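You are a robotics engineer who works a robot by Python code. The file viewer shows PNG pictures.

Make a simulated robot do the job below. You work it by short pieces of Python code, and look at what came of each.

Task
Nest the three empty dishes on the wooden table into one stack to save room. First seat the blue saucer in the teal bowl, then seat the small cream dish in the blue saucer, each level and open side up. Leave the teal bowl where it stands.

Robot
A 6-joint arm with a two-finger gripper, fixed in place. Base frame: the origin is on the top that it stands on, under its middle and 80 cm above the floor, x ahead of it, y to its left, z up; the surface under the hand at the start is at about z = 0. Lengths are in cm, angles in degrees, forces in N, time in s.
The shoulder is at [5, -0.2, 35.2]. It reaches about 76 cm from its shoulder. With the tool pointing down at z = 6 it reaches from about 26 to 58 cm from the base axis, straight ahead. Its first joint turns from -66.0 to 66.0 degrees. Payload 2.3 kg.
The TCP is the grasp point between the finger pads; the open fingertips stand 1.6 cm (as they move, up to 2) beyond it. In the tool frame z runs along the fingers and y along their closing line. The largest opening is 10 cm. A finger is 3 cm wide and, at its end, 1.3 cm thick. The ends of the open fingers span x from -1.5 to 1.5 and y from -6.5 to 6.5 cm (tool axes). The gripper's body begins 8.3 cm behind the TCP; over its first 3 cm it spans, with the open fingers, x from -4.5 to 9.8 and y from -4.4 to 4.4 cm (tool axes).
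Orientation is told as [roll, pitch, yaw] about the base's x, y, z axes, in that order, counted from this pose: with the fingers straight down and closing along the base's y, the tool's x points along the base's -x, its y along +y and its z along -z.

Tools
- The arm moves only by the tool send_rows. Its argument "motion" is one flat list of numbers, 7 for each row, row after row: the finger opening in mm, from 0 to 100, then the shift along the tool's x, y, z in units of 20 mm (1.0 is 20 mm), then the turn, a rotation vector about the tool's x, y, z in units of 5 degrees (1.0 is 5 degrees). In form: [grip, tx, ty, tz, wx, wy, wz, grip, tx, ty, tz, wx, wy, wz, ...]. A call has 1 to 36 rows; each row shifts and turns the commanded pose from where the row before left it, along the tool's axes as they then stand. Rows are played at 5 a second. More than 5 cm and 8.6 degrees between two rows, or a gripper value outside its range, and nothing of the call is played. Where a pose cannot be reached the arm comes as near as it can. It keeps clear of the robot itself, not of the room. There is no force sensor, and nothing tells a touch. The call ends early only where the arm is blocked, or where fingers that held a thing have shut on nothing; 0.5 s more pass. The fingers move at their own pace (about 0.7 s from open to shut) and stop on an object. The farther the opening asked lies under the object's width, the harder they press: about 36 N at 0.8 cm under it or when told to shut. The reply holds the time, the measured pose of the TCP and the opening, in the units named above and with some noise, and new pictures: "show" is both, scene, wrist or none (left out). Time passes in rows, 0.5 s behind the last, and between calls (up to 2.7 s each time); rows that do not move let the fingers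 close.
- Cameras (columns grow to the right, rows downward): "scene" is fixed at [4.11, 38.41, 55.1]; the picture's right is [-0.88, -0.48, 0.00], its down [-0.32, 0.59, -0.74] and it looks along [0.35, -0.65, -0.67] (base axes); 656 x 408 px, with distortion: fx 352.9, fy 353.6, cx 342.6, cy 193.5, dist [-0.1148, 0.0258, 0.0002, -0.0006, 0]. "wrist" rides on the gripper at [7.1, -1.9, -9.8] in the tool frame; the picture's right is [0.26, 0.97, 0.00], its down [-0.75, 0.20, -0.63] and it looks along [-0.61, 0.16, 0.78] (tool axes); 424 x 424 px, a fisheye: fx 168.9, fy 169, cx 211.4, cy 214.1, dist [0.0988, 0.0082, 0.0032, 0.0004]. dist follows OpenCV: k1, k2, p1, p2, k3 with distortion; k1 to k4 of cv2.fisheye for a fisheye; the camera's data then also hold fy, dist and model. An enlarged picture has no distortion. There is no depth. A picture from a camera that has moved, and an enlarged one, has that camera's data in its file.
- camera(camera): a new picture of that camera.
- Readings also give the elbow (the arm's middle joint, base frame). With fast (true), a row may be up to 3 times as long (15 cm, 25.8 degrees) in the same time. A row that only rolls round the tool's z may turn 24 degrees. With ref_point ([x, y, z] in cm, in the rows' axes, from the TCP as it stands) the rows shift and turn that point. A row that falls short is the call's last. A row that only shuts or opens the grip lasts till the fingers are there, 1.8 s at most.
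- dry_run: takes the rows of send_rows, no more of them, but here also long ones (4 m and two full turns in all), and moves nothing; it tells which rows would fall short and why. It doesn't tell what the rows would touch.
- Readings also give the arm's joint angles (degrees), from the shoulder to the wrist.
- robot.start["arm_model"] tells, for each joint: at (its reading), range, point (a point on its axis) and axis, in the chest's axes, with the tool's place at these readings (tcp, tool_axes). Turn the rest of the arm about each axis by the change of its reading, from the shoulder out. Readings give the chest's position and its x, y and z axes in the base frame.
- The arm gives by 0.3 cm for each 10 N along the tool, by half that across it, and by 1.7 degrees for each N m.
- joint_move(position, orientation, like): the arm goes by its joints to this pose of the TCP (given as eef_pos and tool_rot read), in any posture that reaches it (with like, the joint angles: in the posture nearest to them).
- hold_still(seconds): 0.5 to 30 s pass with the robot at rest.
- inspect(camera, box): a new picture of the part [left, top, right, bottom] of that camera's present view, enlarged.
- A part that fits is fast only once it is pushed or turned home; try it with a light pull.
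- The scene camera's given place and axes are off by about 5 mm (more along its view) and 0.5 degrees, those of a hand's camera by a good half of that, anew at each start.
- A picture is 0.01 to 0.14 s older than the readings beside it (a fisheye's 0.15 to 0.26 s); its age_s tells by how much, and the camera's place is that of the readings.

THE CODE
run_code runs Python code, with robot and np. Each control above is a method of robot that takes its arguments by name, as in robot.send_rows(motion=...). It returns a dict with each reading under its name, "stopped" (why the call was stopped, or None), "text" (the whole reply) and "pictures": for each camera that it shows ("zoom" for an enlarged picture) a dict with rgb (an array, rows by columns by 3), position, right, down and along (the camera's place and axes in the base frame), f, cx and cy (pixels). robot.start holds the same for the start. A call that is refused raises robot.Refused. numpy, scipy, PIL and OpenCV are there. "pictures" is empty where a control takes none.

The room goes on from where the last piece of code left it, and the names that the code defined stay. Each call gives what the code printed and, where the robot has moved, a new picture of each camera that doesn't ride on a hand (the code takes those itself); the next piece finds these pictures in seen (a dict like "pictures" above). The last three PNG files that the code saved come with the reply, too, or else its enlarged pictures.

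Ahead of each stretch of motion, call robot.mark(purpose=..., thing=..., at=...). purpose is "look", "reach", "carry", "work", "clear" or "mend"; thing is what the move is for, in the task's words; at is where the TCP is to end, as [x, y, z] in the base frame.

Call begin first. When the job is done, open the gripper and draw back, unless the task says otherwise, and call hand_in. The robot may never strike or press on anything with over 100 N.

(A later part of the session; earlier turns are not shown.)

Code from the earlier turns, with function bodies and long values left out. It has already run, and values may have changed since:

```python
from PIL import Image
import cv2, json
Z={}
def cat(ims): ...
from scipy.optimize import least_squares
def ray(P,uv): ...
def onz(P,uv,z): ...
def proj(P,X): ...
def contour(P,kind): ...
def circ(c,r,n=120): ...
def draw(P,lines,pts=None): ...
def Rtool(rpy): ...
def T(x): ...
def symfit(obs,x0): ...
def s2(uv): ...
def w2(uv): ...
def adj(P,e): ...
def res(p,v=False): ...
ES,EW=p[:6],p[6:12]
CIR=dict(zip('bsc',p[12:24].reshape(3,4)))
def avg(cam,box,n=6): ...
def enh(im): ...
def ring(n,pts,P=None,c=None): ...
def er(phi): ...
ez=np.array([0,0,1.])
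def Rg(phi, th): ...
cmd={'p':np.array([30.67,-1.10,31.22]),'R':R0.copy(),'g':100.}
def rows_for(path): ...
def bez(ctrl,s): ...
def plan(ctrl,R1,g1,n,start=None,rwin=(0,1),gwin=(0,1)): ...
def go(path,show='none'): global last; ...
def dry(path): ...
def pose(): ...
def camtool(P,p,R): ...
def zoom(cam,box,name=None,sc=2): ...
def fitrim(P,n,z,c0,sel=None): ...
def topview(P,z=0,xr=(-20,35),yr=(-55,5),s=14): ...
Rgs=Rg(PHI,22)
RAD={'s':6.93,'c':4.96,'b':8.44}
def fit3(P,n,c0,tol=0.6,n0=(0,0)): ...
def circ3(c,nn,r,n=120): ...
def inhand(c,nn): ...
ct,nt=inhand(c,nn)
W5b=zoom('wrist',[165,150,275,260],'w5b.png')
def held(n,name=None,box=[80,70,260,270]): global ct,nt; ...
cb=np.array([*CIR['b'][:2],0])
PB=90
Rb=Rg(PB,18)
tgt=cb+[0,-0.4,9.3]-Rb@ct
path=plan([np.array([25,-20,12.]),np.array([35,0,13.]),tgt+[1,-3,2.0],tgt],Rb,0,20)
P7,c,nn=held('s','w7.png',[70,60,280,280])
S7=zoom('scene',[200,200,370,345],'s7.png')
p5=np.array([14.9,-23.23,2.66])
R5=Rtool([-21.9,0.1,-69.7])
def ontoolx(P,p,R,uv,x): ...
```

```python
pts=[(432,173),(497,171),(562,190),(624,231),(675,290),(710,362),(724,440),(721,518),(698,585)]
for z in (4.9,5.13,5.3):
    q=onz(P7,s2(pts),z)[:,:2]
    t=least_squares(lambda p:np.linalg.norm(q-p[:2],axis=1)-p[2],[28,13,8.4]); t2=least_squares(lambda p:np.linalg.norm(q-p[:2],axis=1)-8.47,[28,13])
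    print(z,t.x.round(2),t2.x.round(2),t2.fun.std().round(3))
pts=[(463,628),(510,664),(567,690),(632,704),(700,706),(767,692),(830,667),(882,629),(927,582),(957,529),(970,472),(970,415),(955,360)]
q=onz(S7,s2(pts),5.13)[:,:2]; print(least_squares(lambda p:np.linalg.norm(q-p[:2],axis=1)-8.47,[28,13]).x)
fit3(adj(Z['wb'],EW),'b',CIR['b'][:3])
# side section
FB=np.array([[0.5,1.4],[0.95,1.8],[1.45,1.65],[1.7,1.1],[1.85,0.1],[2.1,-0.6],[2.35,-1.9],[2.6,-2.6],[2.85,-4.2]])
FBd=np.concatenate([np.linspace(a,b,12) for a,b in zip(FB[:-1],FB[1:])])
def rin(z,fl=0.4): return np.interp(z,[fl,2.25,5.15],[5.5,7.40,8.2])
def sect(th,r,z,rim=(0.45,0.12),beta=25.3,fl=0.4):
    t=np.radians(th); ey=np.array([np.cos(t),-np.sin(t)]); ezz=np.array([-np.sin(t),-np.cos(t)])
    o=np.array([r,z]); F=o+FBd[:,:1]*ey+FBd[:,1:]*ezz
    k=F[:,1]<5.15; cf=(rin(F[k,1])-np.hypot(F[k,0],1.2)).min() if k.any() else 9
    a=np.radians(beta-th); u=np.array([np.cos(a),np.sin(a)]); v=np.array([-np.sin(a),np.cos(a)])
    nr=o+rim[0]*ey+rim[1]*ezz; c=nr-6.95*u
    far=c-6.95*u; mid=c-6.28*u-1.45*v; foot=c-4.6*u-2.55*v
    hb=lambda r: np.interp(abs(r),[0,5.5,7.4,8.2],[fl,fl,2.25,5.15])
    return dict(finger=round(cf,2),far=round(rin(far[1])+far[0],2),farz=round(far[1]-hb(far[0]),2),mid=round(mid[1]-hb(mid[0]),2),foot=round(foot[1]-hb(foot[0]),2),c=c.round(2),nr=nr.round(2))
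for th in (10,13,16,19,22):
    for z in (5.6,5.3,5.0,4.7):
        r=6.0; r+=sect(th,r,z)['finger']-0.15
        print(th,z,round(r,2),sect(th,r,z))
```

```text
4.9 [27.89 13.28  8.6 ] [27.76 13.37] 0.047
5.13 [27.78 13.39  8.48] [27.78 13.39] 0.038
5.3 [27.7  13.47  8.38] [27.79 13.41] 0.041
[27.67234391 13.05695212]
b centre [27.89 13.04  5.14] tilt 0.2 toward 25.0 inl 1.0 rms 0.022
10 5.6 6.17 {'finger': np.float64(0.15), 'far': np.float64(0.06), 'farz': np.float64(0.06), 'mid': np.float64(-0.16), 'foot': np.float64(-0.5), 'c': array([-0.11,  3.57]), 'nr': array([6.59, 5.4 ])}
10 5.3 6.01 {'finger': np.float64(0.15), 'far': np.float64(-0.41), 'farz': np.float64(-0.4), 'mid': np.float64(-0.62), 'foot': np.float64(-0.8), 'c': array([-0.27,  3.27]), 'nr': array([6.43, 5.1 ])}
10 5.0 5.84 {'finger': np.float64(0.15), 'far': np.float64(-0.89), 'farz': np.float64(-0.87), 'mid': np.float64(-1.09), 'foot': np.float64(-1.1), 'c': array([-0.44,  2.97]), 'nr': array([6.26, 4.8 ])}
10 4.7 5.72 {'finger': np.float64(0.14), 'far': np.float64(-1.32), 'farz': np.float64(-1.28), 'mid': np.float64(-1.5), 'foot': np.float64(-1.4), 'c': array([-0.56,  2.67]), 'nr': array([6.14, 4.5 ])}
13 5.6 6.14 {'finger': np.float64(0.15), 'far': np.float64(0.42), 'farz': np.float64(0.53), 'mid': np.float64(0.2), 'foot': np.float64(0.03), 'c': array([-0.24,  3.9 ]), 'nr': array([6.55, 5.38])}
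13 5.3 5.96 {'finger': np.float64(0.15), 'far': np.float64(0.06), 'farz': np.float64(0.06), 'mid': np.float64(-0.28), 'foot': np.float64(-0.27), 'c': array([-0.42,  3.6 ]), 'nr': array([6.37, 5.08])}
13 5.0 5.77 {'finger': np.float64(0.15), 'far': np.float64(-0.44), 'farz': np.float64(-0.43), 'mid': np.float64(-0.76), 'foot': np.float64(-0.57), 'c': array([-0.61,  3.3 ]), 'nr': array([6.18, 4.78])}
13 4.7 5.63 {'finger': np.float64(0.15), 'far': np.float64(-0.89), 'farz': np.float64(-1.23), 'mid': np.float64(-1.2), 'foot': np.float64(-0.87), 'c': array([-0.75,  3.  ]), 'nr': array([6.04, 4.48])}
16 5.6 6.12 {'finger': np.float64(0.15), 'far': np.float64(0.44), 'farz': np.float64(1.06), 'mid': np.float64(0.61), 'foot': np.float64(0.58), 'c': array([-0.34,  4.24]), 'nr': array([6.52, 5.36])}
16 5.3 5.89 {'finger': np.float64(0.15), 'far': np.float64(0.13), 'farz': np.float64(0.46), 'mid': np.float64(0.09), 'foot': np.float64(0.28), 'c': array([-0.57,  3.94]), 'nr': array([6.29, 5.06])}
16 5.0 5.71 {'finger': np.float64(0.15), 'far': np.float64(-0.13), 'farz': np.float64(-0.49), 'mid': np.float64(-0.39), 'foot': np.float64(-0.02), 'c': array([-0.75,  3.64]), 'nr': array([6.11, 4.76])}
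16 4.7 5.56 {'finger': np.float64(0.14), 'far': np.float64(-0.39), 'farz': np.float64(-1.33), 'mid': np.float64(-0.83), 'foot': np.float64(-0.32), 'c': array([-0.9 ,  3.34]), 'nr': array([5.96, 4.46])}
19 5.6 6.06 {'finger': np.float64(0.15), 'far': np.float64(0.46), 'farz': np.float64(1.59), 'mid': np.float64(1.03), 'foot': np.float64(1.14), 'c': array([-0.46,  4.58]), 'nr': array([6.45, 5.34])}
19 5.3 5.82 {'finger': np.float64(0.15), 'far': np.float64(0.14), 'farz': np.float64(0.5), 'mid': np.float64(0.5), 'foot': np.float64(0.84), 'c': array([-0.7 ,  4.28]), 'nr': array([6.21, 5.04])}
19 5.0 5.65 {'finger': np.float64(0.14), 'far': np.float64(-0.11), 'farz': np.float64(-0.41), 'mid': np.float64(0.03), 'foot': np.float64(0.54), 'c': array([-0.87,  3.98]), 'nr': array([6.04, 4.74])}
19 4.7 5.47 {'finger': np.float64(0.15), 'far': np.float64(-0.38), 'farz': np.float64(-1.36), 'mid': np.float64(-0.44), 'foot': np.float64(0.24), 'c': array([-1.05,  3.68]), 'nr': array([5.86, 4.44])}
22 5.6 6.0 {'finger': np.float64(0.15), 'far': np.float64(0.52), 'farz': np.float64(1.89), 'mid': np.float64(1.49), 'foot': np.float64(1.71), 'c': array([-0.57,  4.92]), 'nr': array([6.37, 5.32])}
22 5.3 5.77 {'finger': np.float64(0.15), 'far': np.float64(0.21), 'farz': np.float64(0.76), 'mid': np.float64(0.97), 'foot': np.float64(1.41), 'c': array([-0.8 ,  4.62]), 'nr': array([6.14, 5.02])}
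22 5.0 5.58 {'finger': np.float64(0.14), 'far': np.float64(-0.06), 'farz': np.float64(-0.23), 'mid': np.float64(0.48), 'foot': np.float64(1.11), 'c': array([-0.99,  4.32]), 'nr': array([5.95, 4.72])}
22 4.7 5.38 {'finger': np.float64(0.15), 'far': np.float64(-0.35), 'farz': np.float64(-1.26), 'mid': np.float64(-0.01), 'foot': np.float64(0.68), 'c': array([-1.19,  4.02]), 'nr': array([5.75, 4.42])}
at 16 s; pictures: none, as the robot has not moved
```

```python
cb=np.array([27.85,13.2,0])
Rb=Rg(PB,16)
tgt=cb+[0.07,5.95,5.25]
robot.mark(purpose='carry',thing='blue saucer',at=[float(x) for x in tgt.round(1)])
r=go(plan([tgt],Rb,0,8,rwin=(0,0.7)))
P8,c,nn=held('s','w8.png',[60,50,280,280])
S8=zoom('scene',[215,225,360,340],'s8.png')
W8b=zoom('wrist',[175,150,285,260],'w8b.png')
print(camtool(P8,*pose()))
```

```text
None clock: 17.8 | eef_pos: [27.89, 19.24, 5.61] | tool_rot: [-15.9, 0.0, 0.0] | finger_gap: 0.56 | joint angles: [-42.0, 56.0, 0.0, 114.9, -31.5, 23.0, 72.4] | elbow: [23.16, 20.71, 49.69] | joints allow a turn about the tool's z of: [100.0, -240.0] | chest positi
cmd [27.92 19.15  5.25] [-16.   0.   0.]
s centre [27.69 12.89  4.7 ] tilt 6.4 toward -93.0 inl 0.63 rms 0.031
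in tool: centre [ 0.2  -5.86  2.62] normal [ 0.006 -0.38  -0.925] beta 22.3
[ 7.12 -1.79 -9.7 ]
at 18 s; pictures: scene, w8.png, s8.png, w8b.png
```

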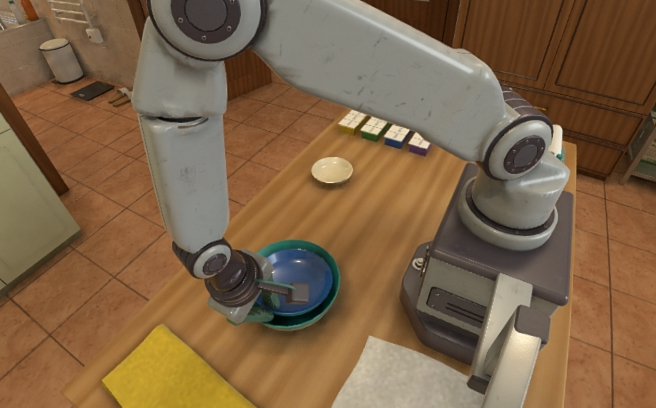

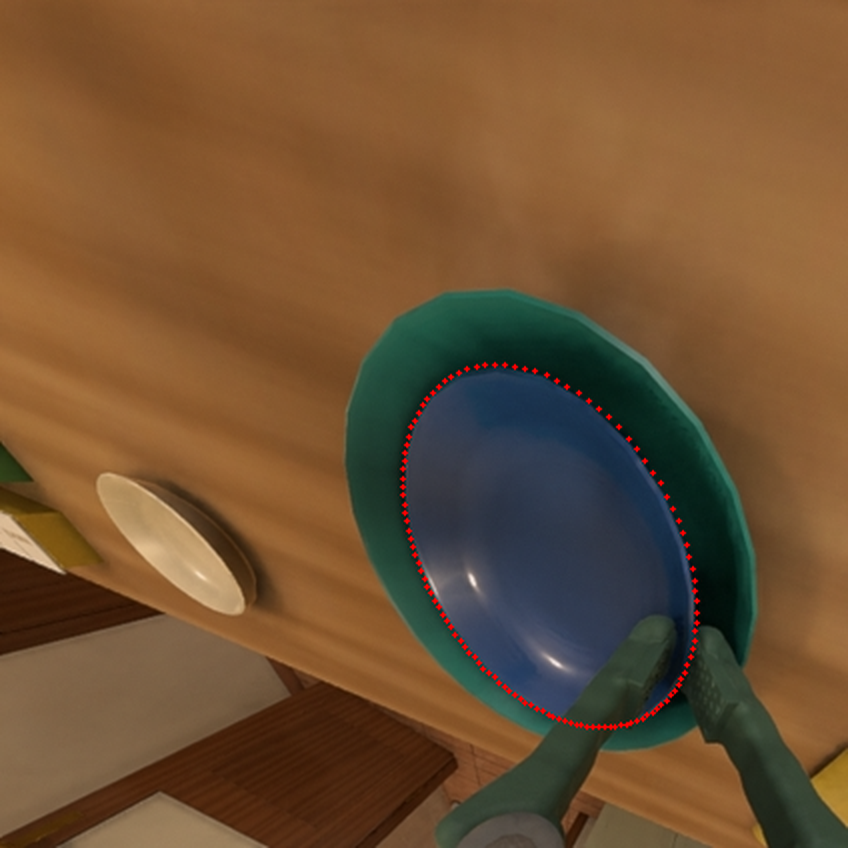

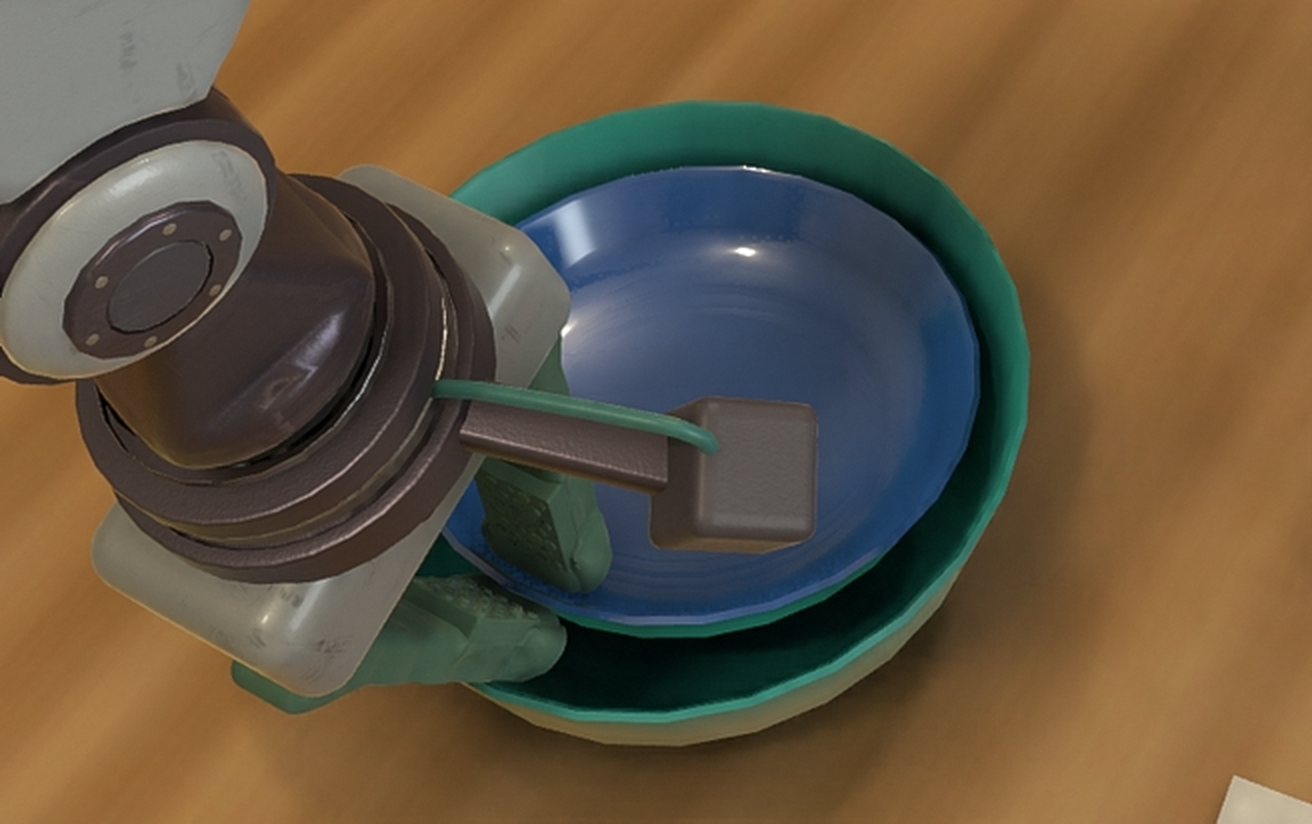

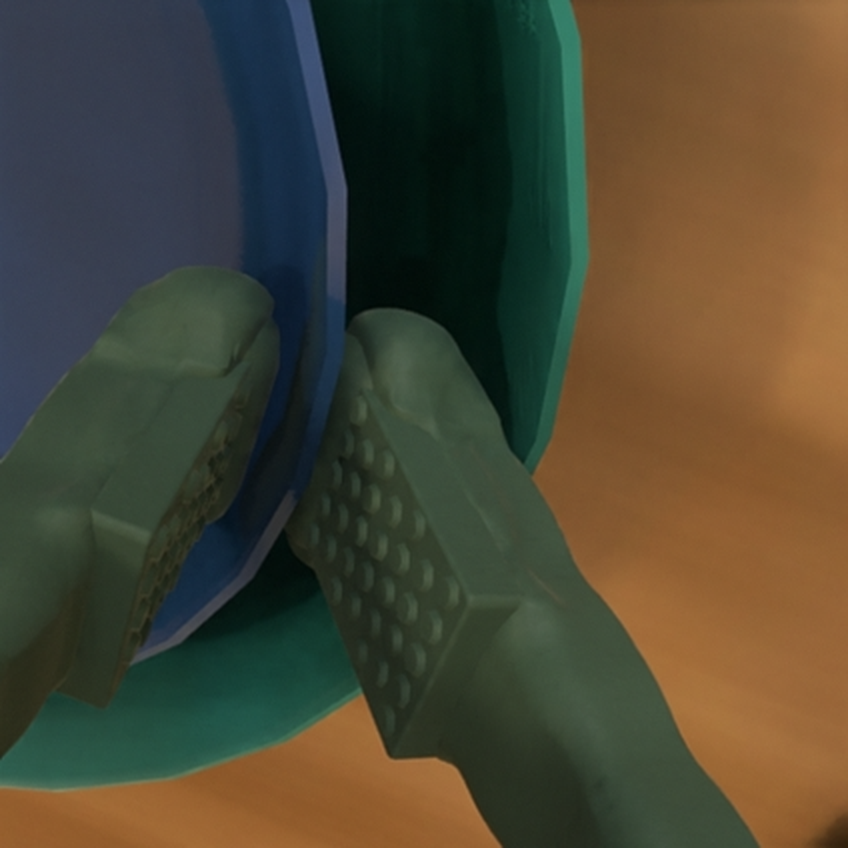

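```python
_contour=contour
def contour(P,kind):
    im=cv2.GaussianBlur(P['rgb'],(3,3),0).astype(int); r,g,b=im[...,0],im[...,1],im[...,2]
    if kind=='b': m=((g>r+3)|(b>r))
    elif kind=='s': m=(b>r-2)&(b>g*1.08+1)
    else: m=(b>0.48*r)&(g>0.76*r)&(r>90)&(r>b)&(r>=g-3)
    m=cv2.morphologyEx(m.astype(np.uint8),cv2.MORPH_OPEN,np.ones((3,3)))
    cs,_=cv2.findContours(m,cv2.RETR_EXTERNAL,cv2.CHAIN_APPROX_NONE)
    return max(cs,key=cv2.contourArea).reshape(-1,2)[::3].astype(float)
print('orig'); fit3(adj(Z['sb'],ES),'b',CIR['b'][:3]); fitrim(adj(Z['sb'],ES),'b',5.13,[28,13,8.4],sel=lambda c:c[:,1]<260)
print('scene'); c1,n1=fit3(S8,'s',[27.7,12.8,4.6],n0=(0,-0.1)); 
pts=[(510,702),(583,719),(660,723),(743,711),(820,684),(885,644),(943,593),(987,533),(1015,465),(1029,400),(1028,335),(1009,272),(977,215),(930,167),(850,124),(765,103),(690,100)]
q=onz(S8,s2(pts),5.13)[:,:2]; t=least_squares(lambda p:np.linalg.norm(q-p[:2],axis=1)-p[2],[28,13,8.4]); print(t.x,t.fun.round(2))
Sb=zoom('scene',[225,235,355,335]); 
Image.fromarray(draw(Sb,[circ(CIR['b'][:3],CIR['b'][3]),circ3(c1,n1,6.93)])).resize((1312,824),Image.LANCZOS).save('m5.png')
P8=zoom('wrist',[85,75,260,265])
print('wrist'); c2,n2=fit3(P8,'s',[27.7,12.8,4.6],n0=(0,-0.1)); c3,n3=fit3(P8,'b',[27.8,13.2,5.1]); inhand(c2,n2)
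Image.fromarray(draw(P8,[circ3(c2,n2,6.93),circ3(c3,n3,8.44)])).resize((848,848),Image.LANCZOS).save('m6.png')
print('before'); fit3(P7,'s',[27.7,12.8,9.3],n0=(0,-0.1)); fit3(S7,'s',[27.7,12.8,9.3],n0=(0,-0.1))
```

```text
orig
b centre [27.77 13.13  5.25] tilt 0.4 toward 164.0 inl 0.85 rms 0.028
b 5.13 [27.86 13.05  8.47] 0.017
scene
s centre [27.56 12.79  5.2 ] tilt 6.5 toward -83.0 inl 0.49 rms 0.028
[27.96581076 13.09708151  8.68440296] [-0.1  -0.06  0.    0.06  0.1   0.07  0.06  0.02 -0.08 -0.08 -0.06 -0.06
  0.01  0.06  0.03  0.01  0.02]
wrist
s centre [27.76 12.84  4.55] tilt 6.6 toward -90.0 inl 0.67 rms 0.028
b centre [27.81 13.39  5.02] tilt 0.8 toward 108.0 inl 0.73 rms 0.025
in tool: centre [ 0.13 -5.87  2.77] normal [-0.    -0.383 -0.924] beta 22.5
before
s centre [27.72 12.71  9.3 ] tilt 7.5 toward -93.0 inl 0.66 rms 0.031
s centre [27.84 12.45  9.26] tilt 7.9 toward -95.0 inl 0.48 rms 0.038
at 18 s; pictures: m5.png, m6.png
```

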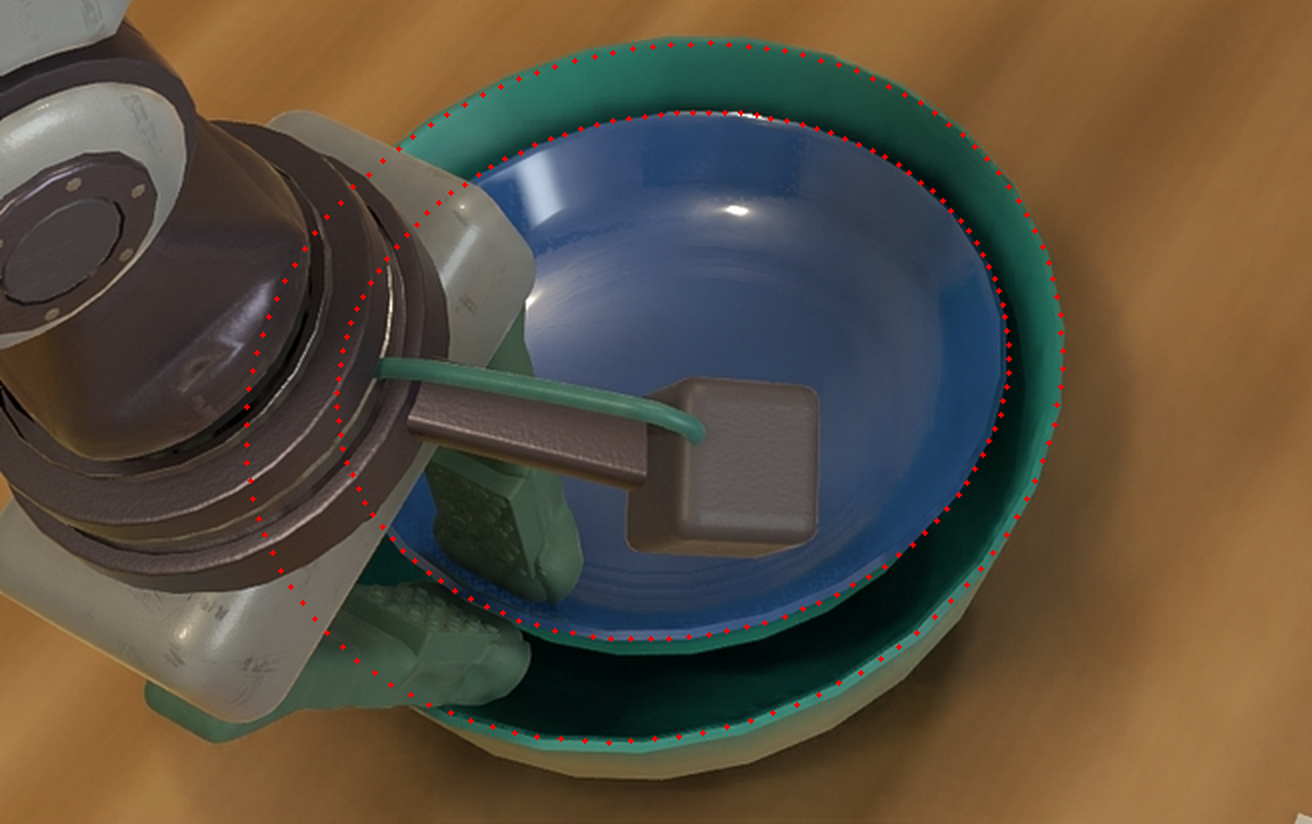

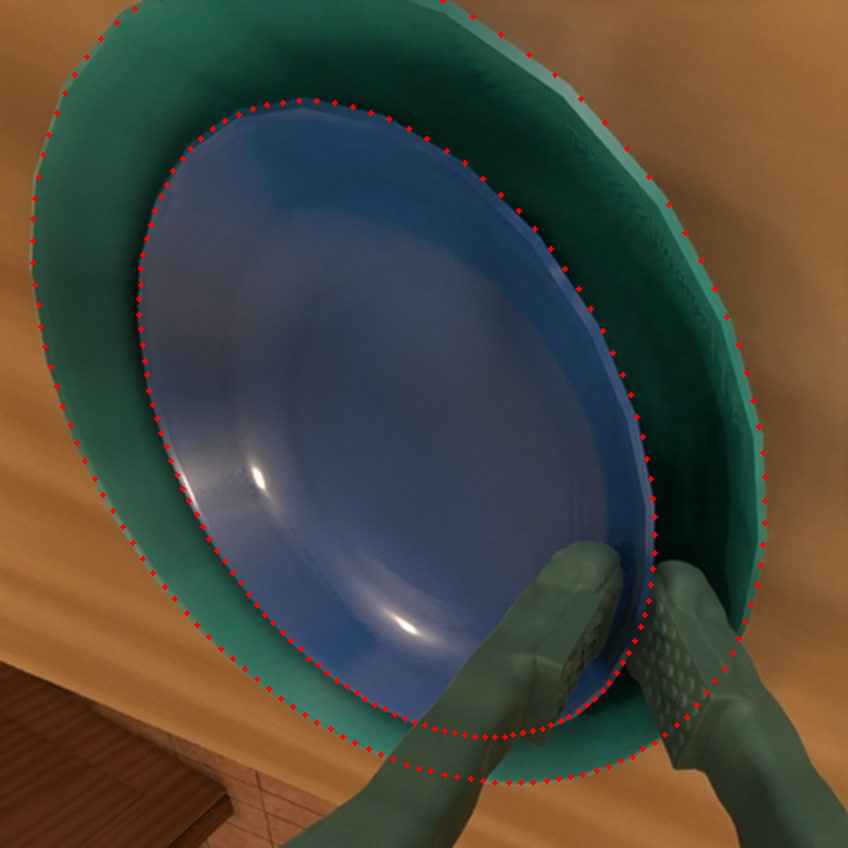

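```python
def sect(th,r,z,rim=(0.5,0.12),beta=24,fl=0.64,ex=0.3):
    t=np.radians(th); ey=np.array([np.cos(t),-np.sin(t)]); ezz=np.array([-np.sin(t),-np.cos(t)])
    rin=lambda z: np.interp(z,[fl,2.63,5.15],[5.7,7.12,8.15])
    o=np.array([r,z]); F=o+FBd[:,:1]*ey+FBd[:,1:]*ezz
    k=F[:,1]<5.15; cf=(rin(F[k,1])-np.hypot(F[k,0],1.2)).min()-ex if k.any() else 9
    a=np.radians(beta-th); u=np.array([np.cos(a),np.sin(a)]); v=np.array([-np.sin(a),np.cos(a)])
    nr=o+rim[0]*ey+rim[1]*ezz; c=nr-6.95*u
    far=c-6.95*u; mid=c-6.28*u-1.45*v; foot=c-4.6*u-2.55*v
    hb=lambda r: np.interp(abs(r),[0,5.7,7.12,8.15],[fl,fl,2.63,5.15])
    return np.round([cf,rin(far[1])+far[0],mid[1]-hb(mid[0]),foot[1]-hb(foot[0]),*c,*nr],2)
print('now',sect(16,5.92,5.6,beta=23.2))
for th in (8,10,12,14,16):
    for z in (5.8,5.6,5.4):
        r=6.0; r+=sect(th,r,z)[0]
        print(th,z,round(r,2),sect(th,r,z))
```

```text
now [-0.01  0.1   0.38  0.73 -0.53  4.48  6.37  5.35]
8 5.8 5.95 [-0.   -0.42 -0.33 -0.66 -0.25  3.7   6.43  5.61]
8 5.6 5.87 [-0.01 -0.64 -0.65 -0.86 -0.33  3.5   6.35  5.41]
8 5.4 5.78 [ 0.   -0.87 -0.97 -1.06 -0.42  3.3   6.26  5.21]
10 5.8 5.97 [ 0.   -0.21 -0.14 -0.31 -0.3   3.91  6.44  5.59]
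10 5.6 5.89 [ 0.   -0.43 -0.45 -0.51 -0.38  3.71  6.36  5.39]
10 5.4 5.81 [-0.   -0.65 -0.76 -0.71 -0.46  3.51  6.28  5.19]
12 5.8 6.0 [ 0.    0.01  0.1   0.04 -0.33  4.13  6.46  5.58]
12 5.6 5.92 [-0.   -0.19 -0.21 -0.16 -0.41  3.93  6.38  5.38]
12 5.4 5.83 [-0.   -0.43 -0.53 -0.36 -0.5   3.73  6.29  5.18]
14 5.8 6.03 [ 0.    0.13  0.37  0.41 -0.36  4.36  6.49  5.56]
14 5.6 5.93 [ 0.   -0.05  0.03  0.21 -0.46  4.16  6.39  5.36]
14 5.4 5.8 [-0.01 -0.26 -0.35  0.01 -0.59  3.96  6.26  5.16]
16 5.8 6.03 [-0.    0.23  0.62  0.77 -0.4   4.58  6.48  5.55]
16 5.6 5.91 [-0.    0.03  0.25  0.57 -0.52  4.38  6.36  5.35]
16 5.4 5.76 [-0.   -0.2  -0.16  0.37 -0.67  4.18  6.21  5.15]
at 18 s; pictures: none, as the robot has not moved
```

```python
robot.mark(purpose='clear',thing='blue saucer',at=[27.9,20.0,9.0])
p=cmd['p']
r=go([(p+[0,-0.12,0.15],Rb,13),(p+[0,-0.25,0.22],Rb,13)])
def both(name):
    P=zoom('wrist',[80,65,265,270]); c2,n2=fit3(P,'s',[27.8,13,3.8],n0=(0,-0.03)); c3,n3=fit3(P,'b',[27.8,13.2,5.1])
    Image.fromarray(draw(P,[circ3(c2,n2,6.93),circ3(c3,n3,8.44)])).resize((848,848),Image.LANCZOS).save(name); return P,c2,n2,c3,n3
P9,c2,n2,c3,n3=both('w9.png'); inhand(c2,n2)
S9=zoom('scene',[215,225,360,340],'s9.png')
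W9b=zoom('wrist',[175,150,285,260],'w9b.png')
```

```text
None clock: 18.8 | eef_pos: [27.75, 18.88, 5.39] | tool_rot: [-15.6, -0.1, 0.1] | finger_gap: 1.27 | joint angles: [-41.4, 55.9, 0.0, 116.0, -33.1, 21.8, 73.6] | elbow: [23.71, 20.36, 49.95] | joints allow a turn about the tool's z of: [100.0, -240.0] | chest posit
cmd [27.92 18.9   5.47] [-16.   0.   0.]
s centre [26.98 12.8   5.07] tilt 2.1 toward 150.0 inl 0.71 rms 0.031
b centre [27.02 13.41  5.66] tilt 7.0 toward 87.0 inl 0.7 rms 0.028
in tool: centre [ 0.78 -5.77  1.94] normal [ 0.031 -0.251 -0.968] beta 14.5
at 19 s; pictures: scene, w9.png, s9.png, w9b.png
```

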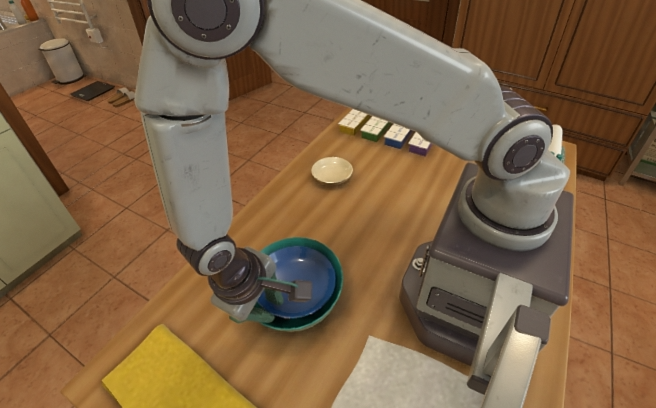

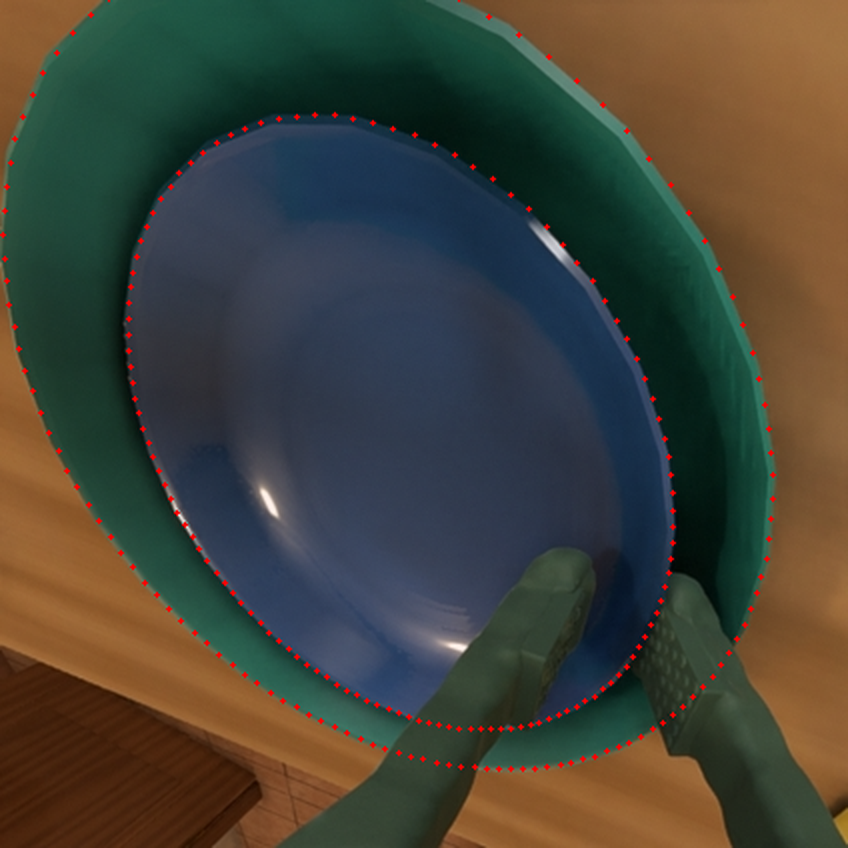

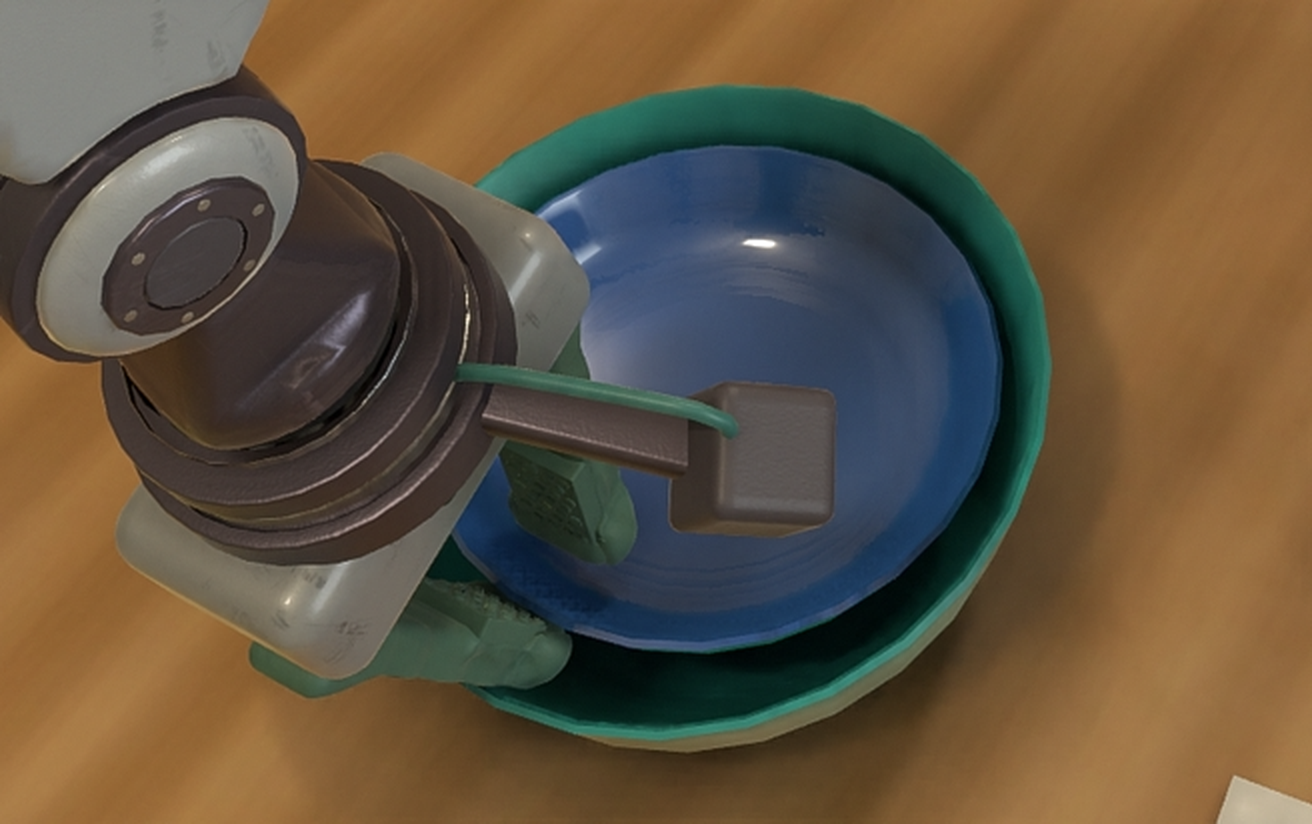

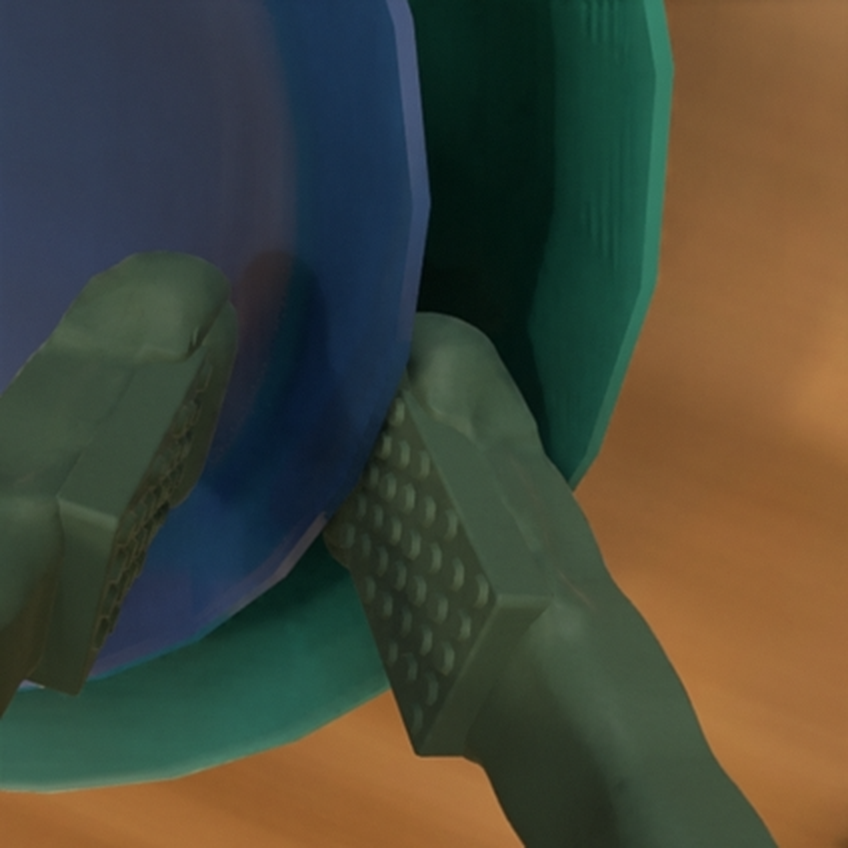

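```python
p=cmd['p']
robot.mark(purpose='clear',thing='blue saucer',at=[float(x) for x in (p+[0.2,0.6,2.4]).round(1)])
r=go(plan([p+[0.2,-0.1,1.3],p+[0.2,0.6,2.4]],Rg(PB,13),13,8,rwin=(0,0.5)))
P10,c2,n2,c3,n3=both('w10.png')
S10=zoom('scene',[215,225,360,340],'s10.png')
```

```text
None clock: 20.6 | eef_pos: [28.05, 19.32, 7.8] | tool_rot: [-13.2, 0.0, 0.0] | finger_gap: 1.27 | joint angles: [-40.7, 50.9, 0.0, 117.8, -27.4, 22.2, 67.0] | elbow: [22.43, 19.33, 51.96] | joints allow a turn about the tool's z of: [100.0, -240.0] | chest positio
cmd [28.12 19.5   7.87] [-13.   0.   0.]
s centre [26.92 13.18  3.29] tilt 0.1 toward -18.0 inl 0.8 rms 0.031
b centre [26.94 13.22  5.25] tilt 0.2 toward 102.0 inl 0.66 rms 0.027
at 21 s; pictures: scene, w10.png, s10.png
```

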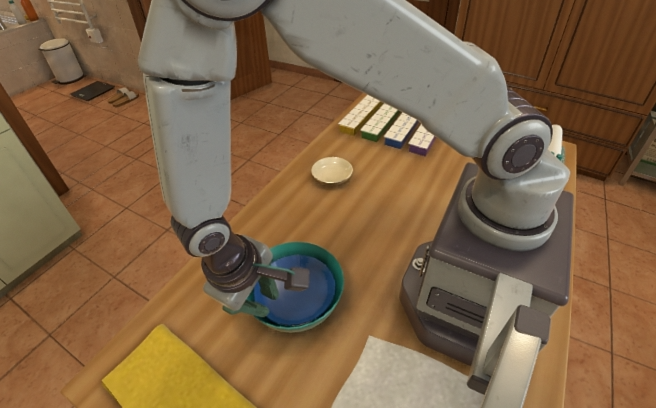

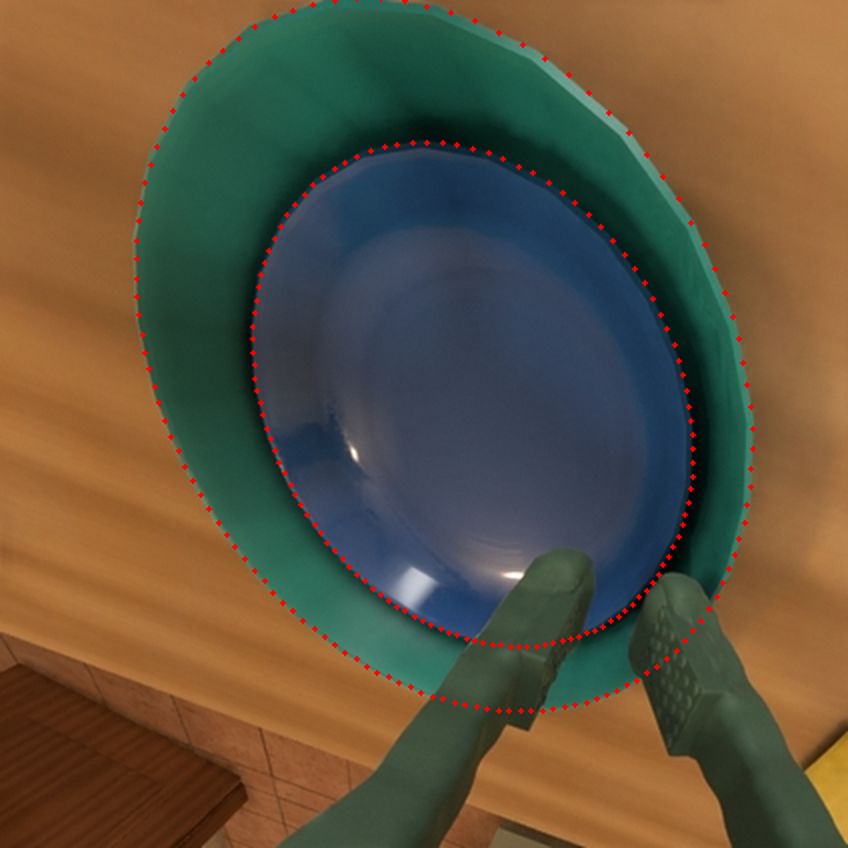

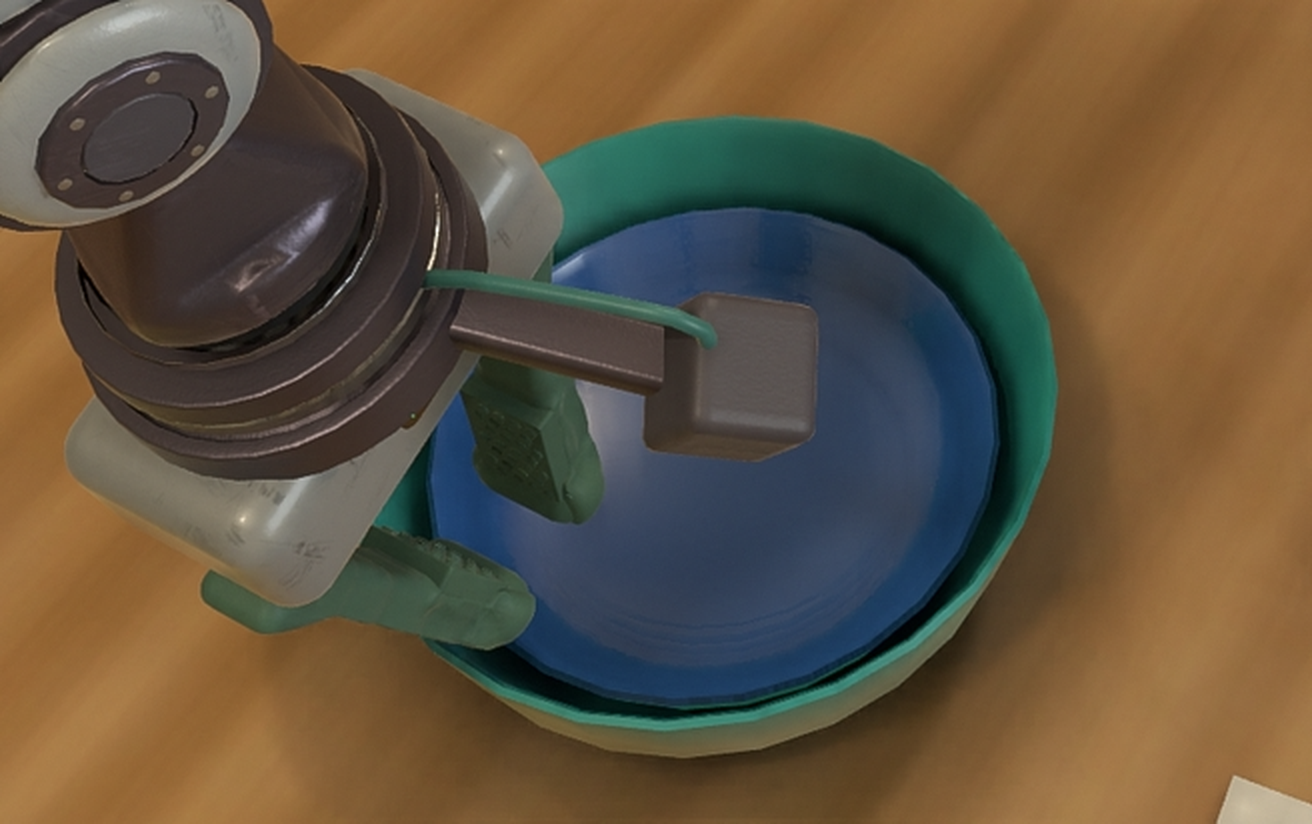

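```python
cbs=np.array([26.93,13.2,0])
Sc=zoom('scene',[300,150,365,192]); q=onz(Sc,_contour(Sc,'c'),1.92)[:,:2]
print(least_squares(lambda p:np.linalg.norm(q-p[:2],axis=1)-p[2],[38,-19,5],loss='soft_l1',f_scale=0.05).x)
PC=70; cc=np.array([37.8,-19.35,0]); Rc=Rg(PC,22)
grasp=cc+4.92*er(PC)+2.55*ez
pre=grasp-2.4*Rc[:,2]
path=plan([cmd['p']+[0.5,-1,5.5],pre-8*Rc[:,2],pre],Rc,28,17,gwin=(0.2,0.35))
dry(path)
print(np.array([q for q,_,_ in path]).round(1))
robot.mark(purpose='reach',thing='small cream dish',at=[float(x) for x in grasp.round(1)])
r=go(path)
W11=zoom('wrist',[110,95,260,255])
c,nn=fit3(W11,'c',[*cc[:2],1.9]); inhand(c,nn); print(camtool(W11,*pose()))
Image.fromarray(draw(W11,[circ3(c,nn,4.96)])).resize((848,848),Image.LANCZOS).save('w11.png')
S11=zoom('scene',[275,135,370,205],'s11.png')
S11b=zoom('scene',[225,235,355,335],'s11b.png')
```

```text
[ 37.87183927 -19.30593578   4.96793127]
every row is in reach
[[ 28.2  19.4   8.2]
 [ 28.4  18.8   9.1]
 [ 29.   17.4   9.9]
 [ 29.8  15.4  10.5]
 [ 30.8  13.   10.9]
 [ 31.9  10.3  11.2]
 [ 33.    7.3  11.3]
 [ 34.2   4.2  11.2]
 [ 35.4   1.1  11. ]
 [ 36.6  -2.   10.5]
 [ 37.6  -5.    9.9]
 [ 38.5  -7.7   9.1]
 [ 39.2 -10.    8.2]
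 [ 39.6 -11.9   7.1]
 [ 39.8 -13.1   6. ]
 [ 39.8 -13.7   5.1]
 [ 39.8 -13.9   4.8]]
None clock: 24.5 | eef_pos: [39.87, -14.08, 4.81] | tool_rot: [-21.9, 0.2, -20.1] | finger_gap: 2.81 | joint angles: [8.8, 62.4, 0.0, 97.7, -43.3, 32.2, 50.8] | elbow: [32.13, -5.12, 46.66] | joints allow a turn about the tool's z of: [120.0, -220.0] | chest positi
cmd [ 39.79 -13.88   4.78] [-22.   0. -20.]
c centre [ 37.73 -19.25   1.7 ] tilt 0.2 toward 153.0 inl 0.78 rms 0.018
in tool: centre [ 0.23 -4.02  4.97] normal [ 0.006 -0.373 -0.928] beta 21.9
[ 7.15 -1.8  -9.69]
at 24 s; pictures: scene, w11.png, s11.png, s11b.png
```

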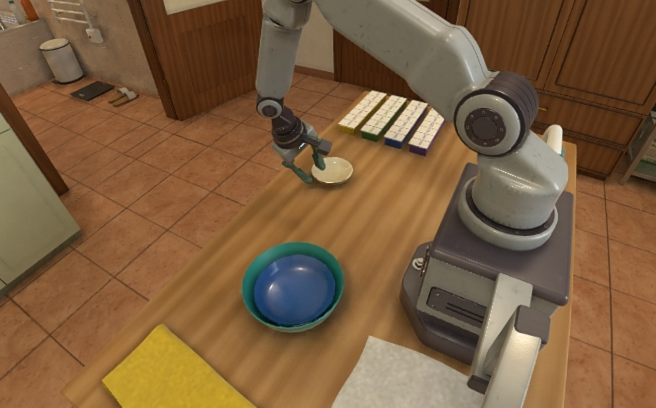

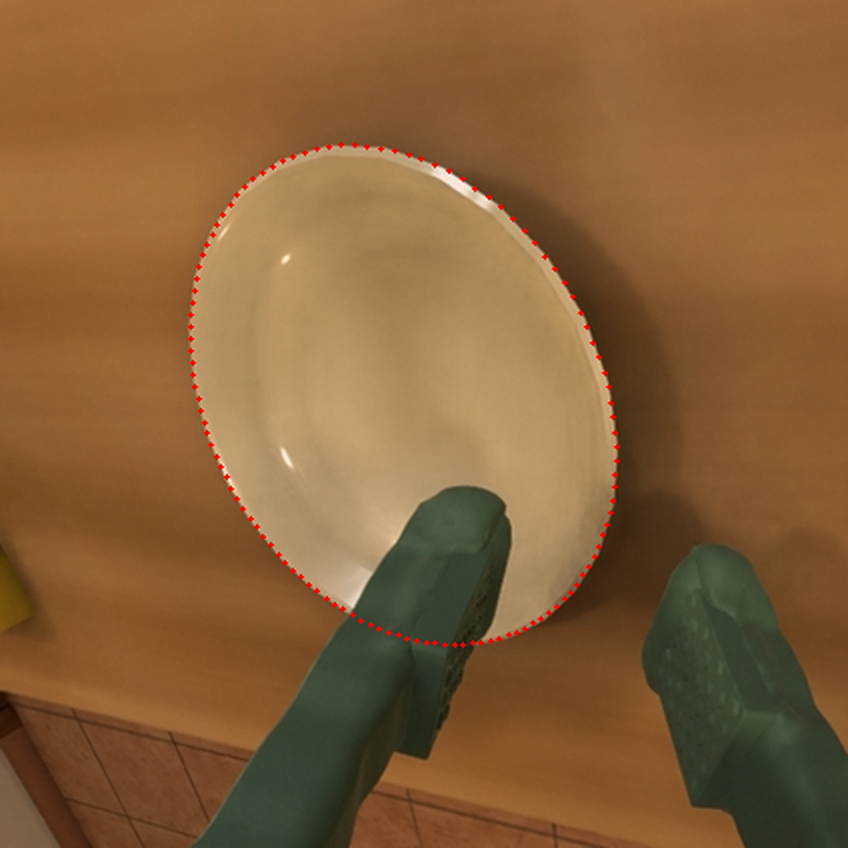

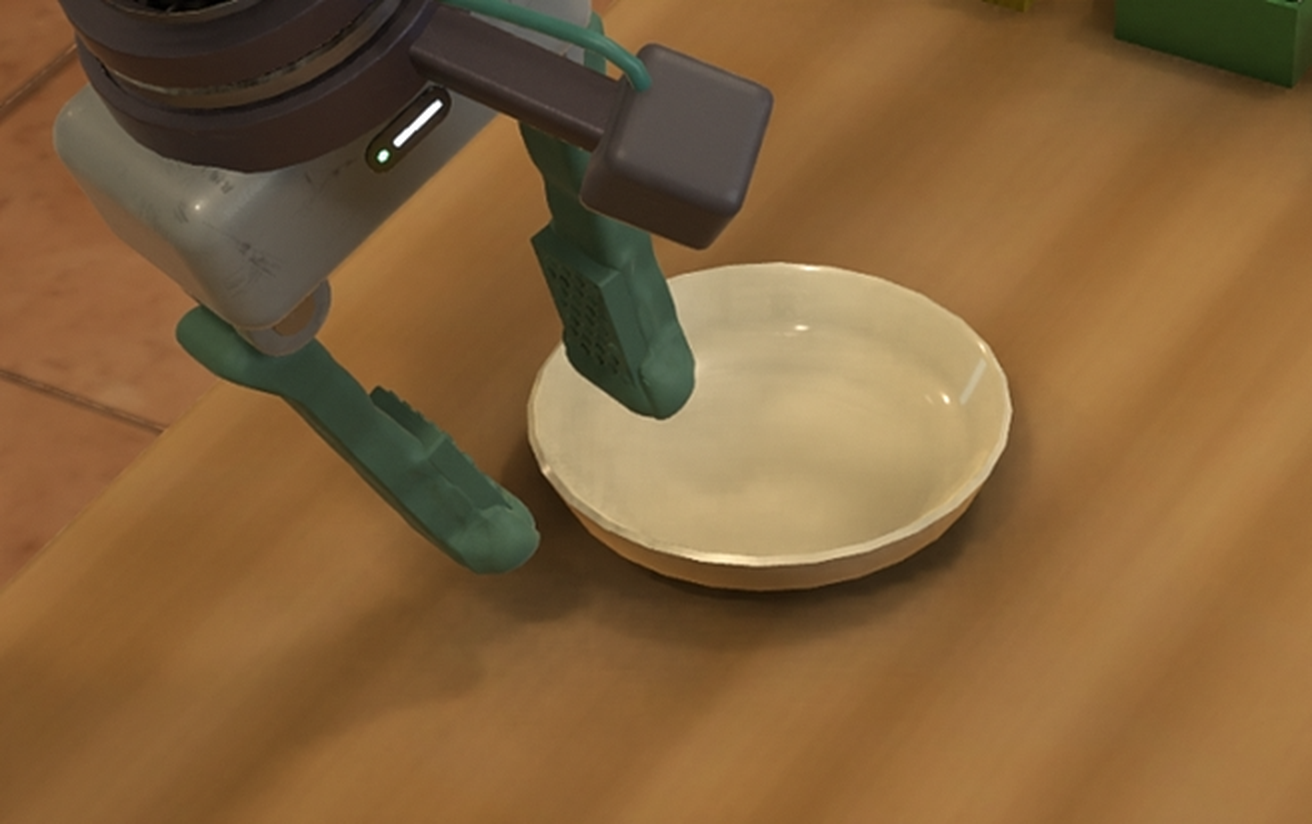

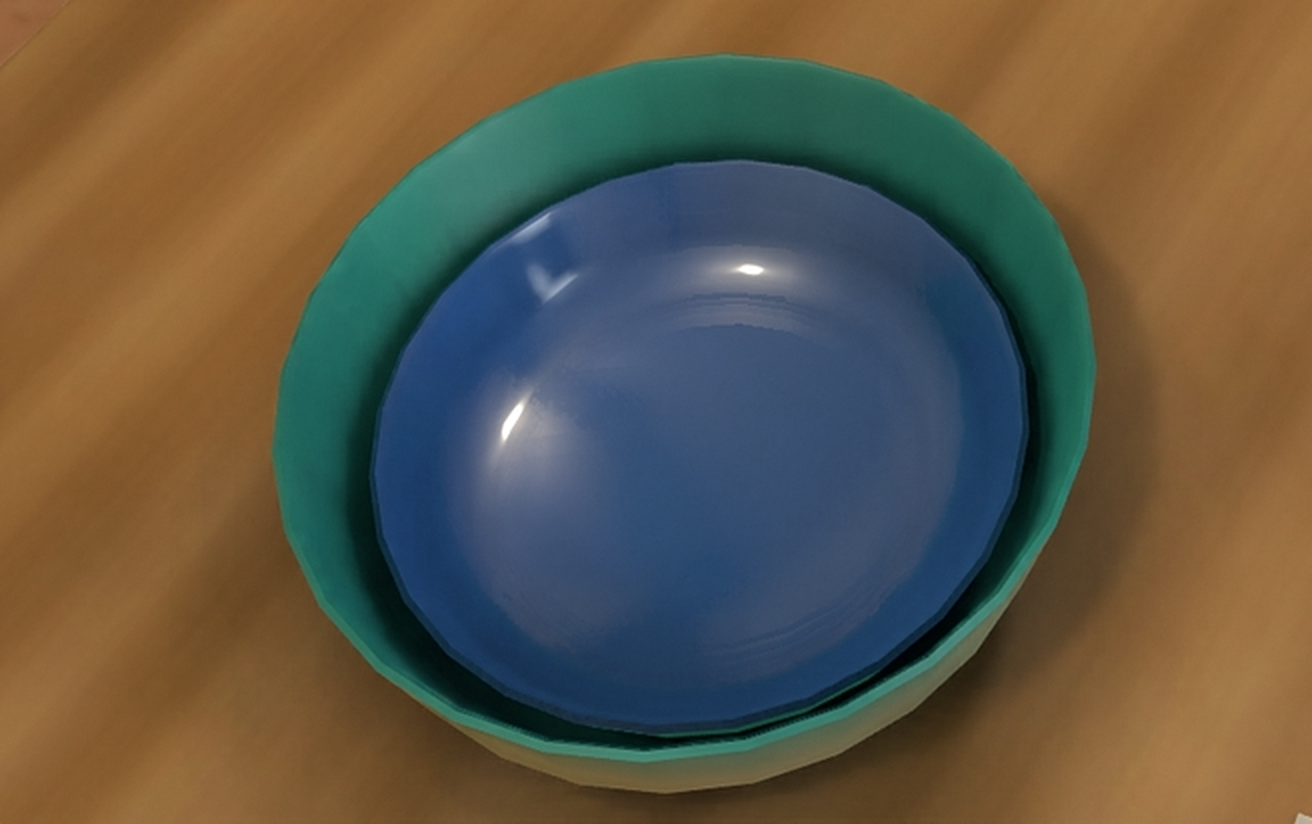

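```python
grasp=cmd['p']+Rc@np.array([0.15,0.12,2.42]); print(grasp)
robot.mark(purpose='reach',thing='small cream dish',at=[float(x) for x in grasp.round(1)])
r=go(plan([grasp],Rc,15,6,gwin=(0.25,0.8)))
W12=zoom('wrist',[110,95,260,255])
c,nn=fit3(W12,'c',[*cc[:2],1.9]); ct,nt=inhand(c,nn); print(camtool(W12,*pose()))
Image.fromarray(draw(W12,[circ3(c,nn,4.96)])).resize((848,848),Image.LANCZOS).save('w12.png')
S12=zoom('scene',[290,148,365,200],'s12.png')
```

```text
[ 39.37727662 -14.57789745   2.48650353]
None clock: 26.1 | eef_pos: [39.41, -14.63, 2.45] | tool_rot: [-22.1, 0.1, -20.1] | finger_gap: 1.59 | joint angles: [9.6, 66.4, 0.0, 96.8, -47.9, 30.0, 55.2] | elbow: [32.95, -5.58, 44.75] | joints allow a turn about the tool's z of: [110.0, -220.0] | chest positi
cmd [ 39.38 -14.58   2.49] [-22.   0. -20.]
c centre [ 37.74 -19.29   1.87] tilt 0.3 toward 145.0 inl 0.72 rms 0.018
in tool: centre [-0.04 -4.36  2.4 ] normal [ 0.007 -0.375 -0.927] beta 22.0
[ 7.24 -1.9  -9.73]
at 26 s; pictures: scene, w12.png, s12.png
```

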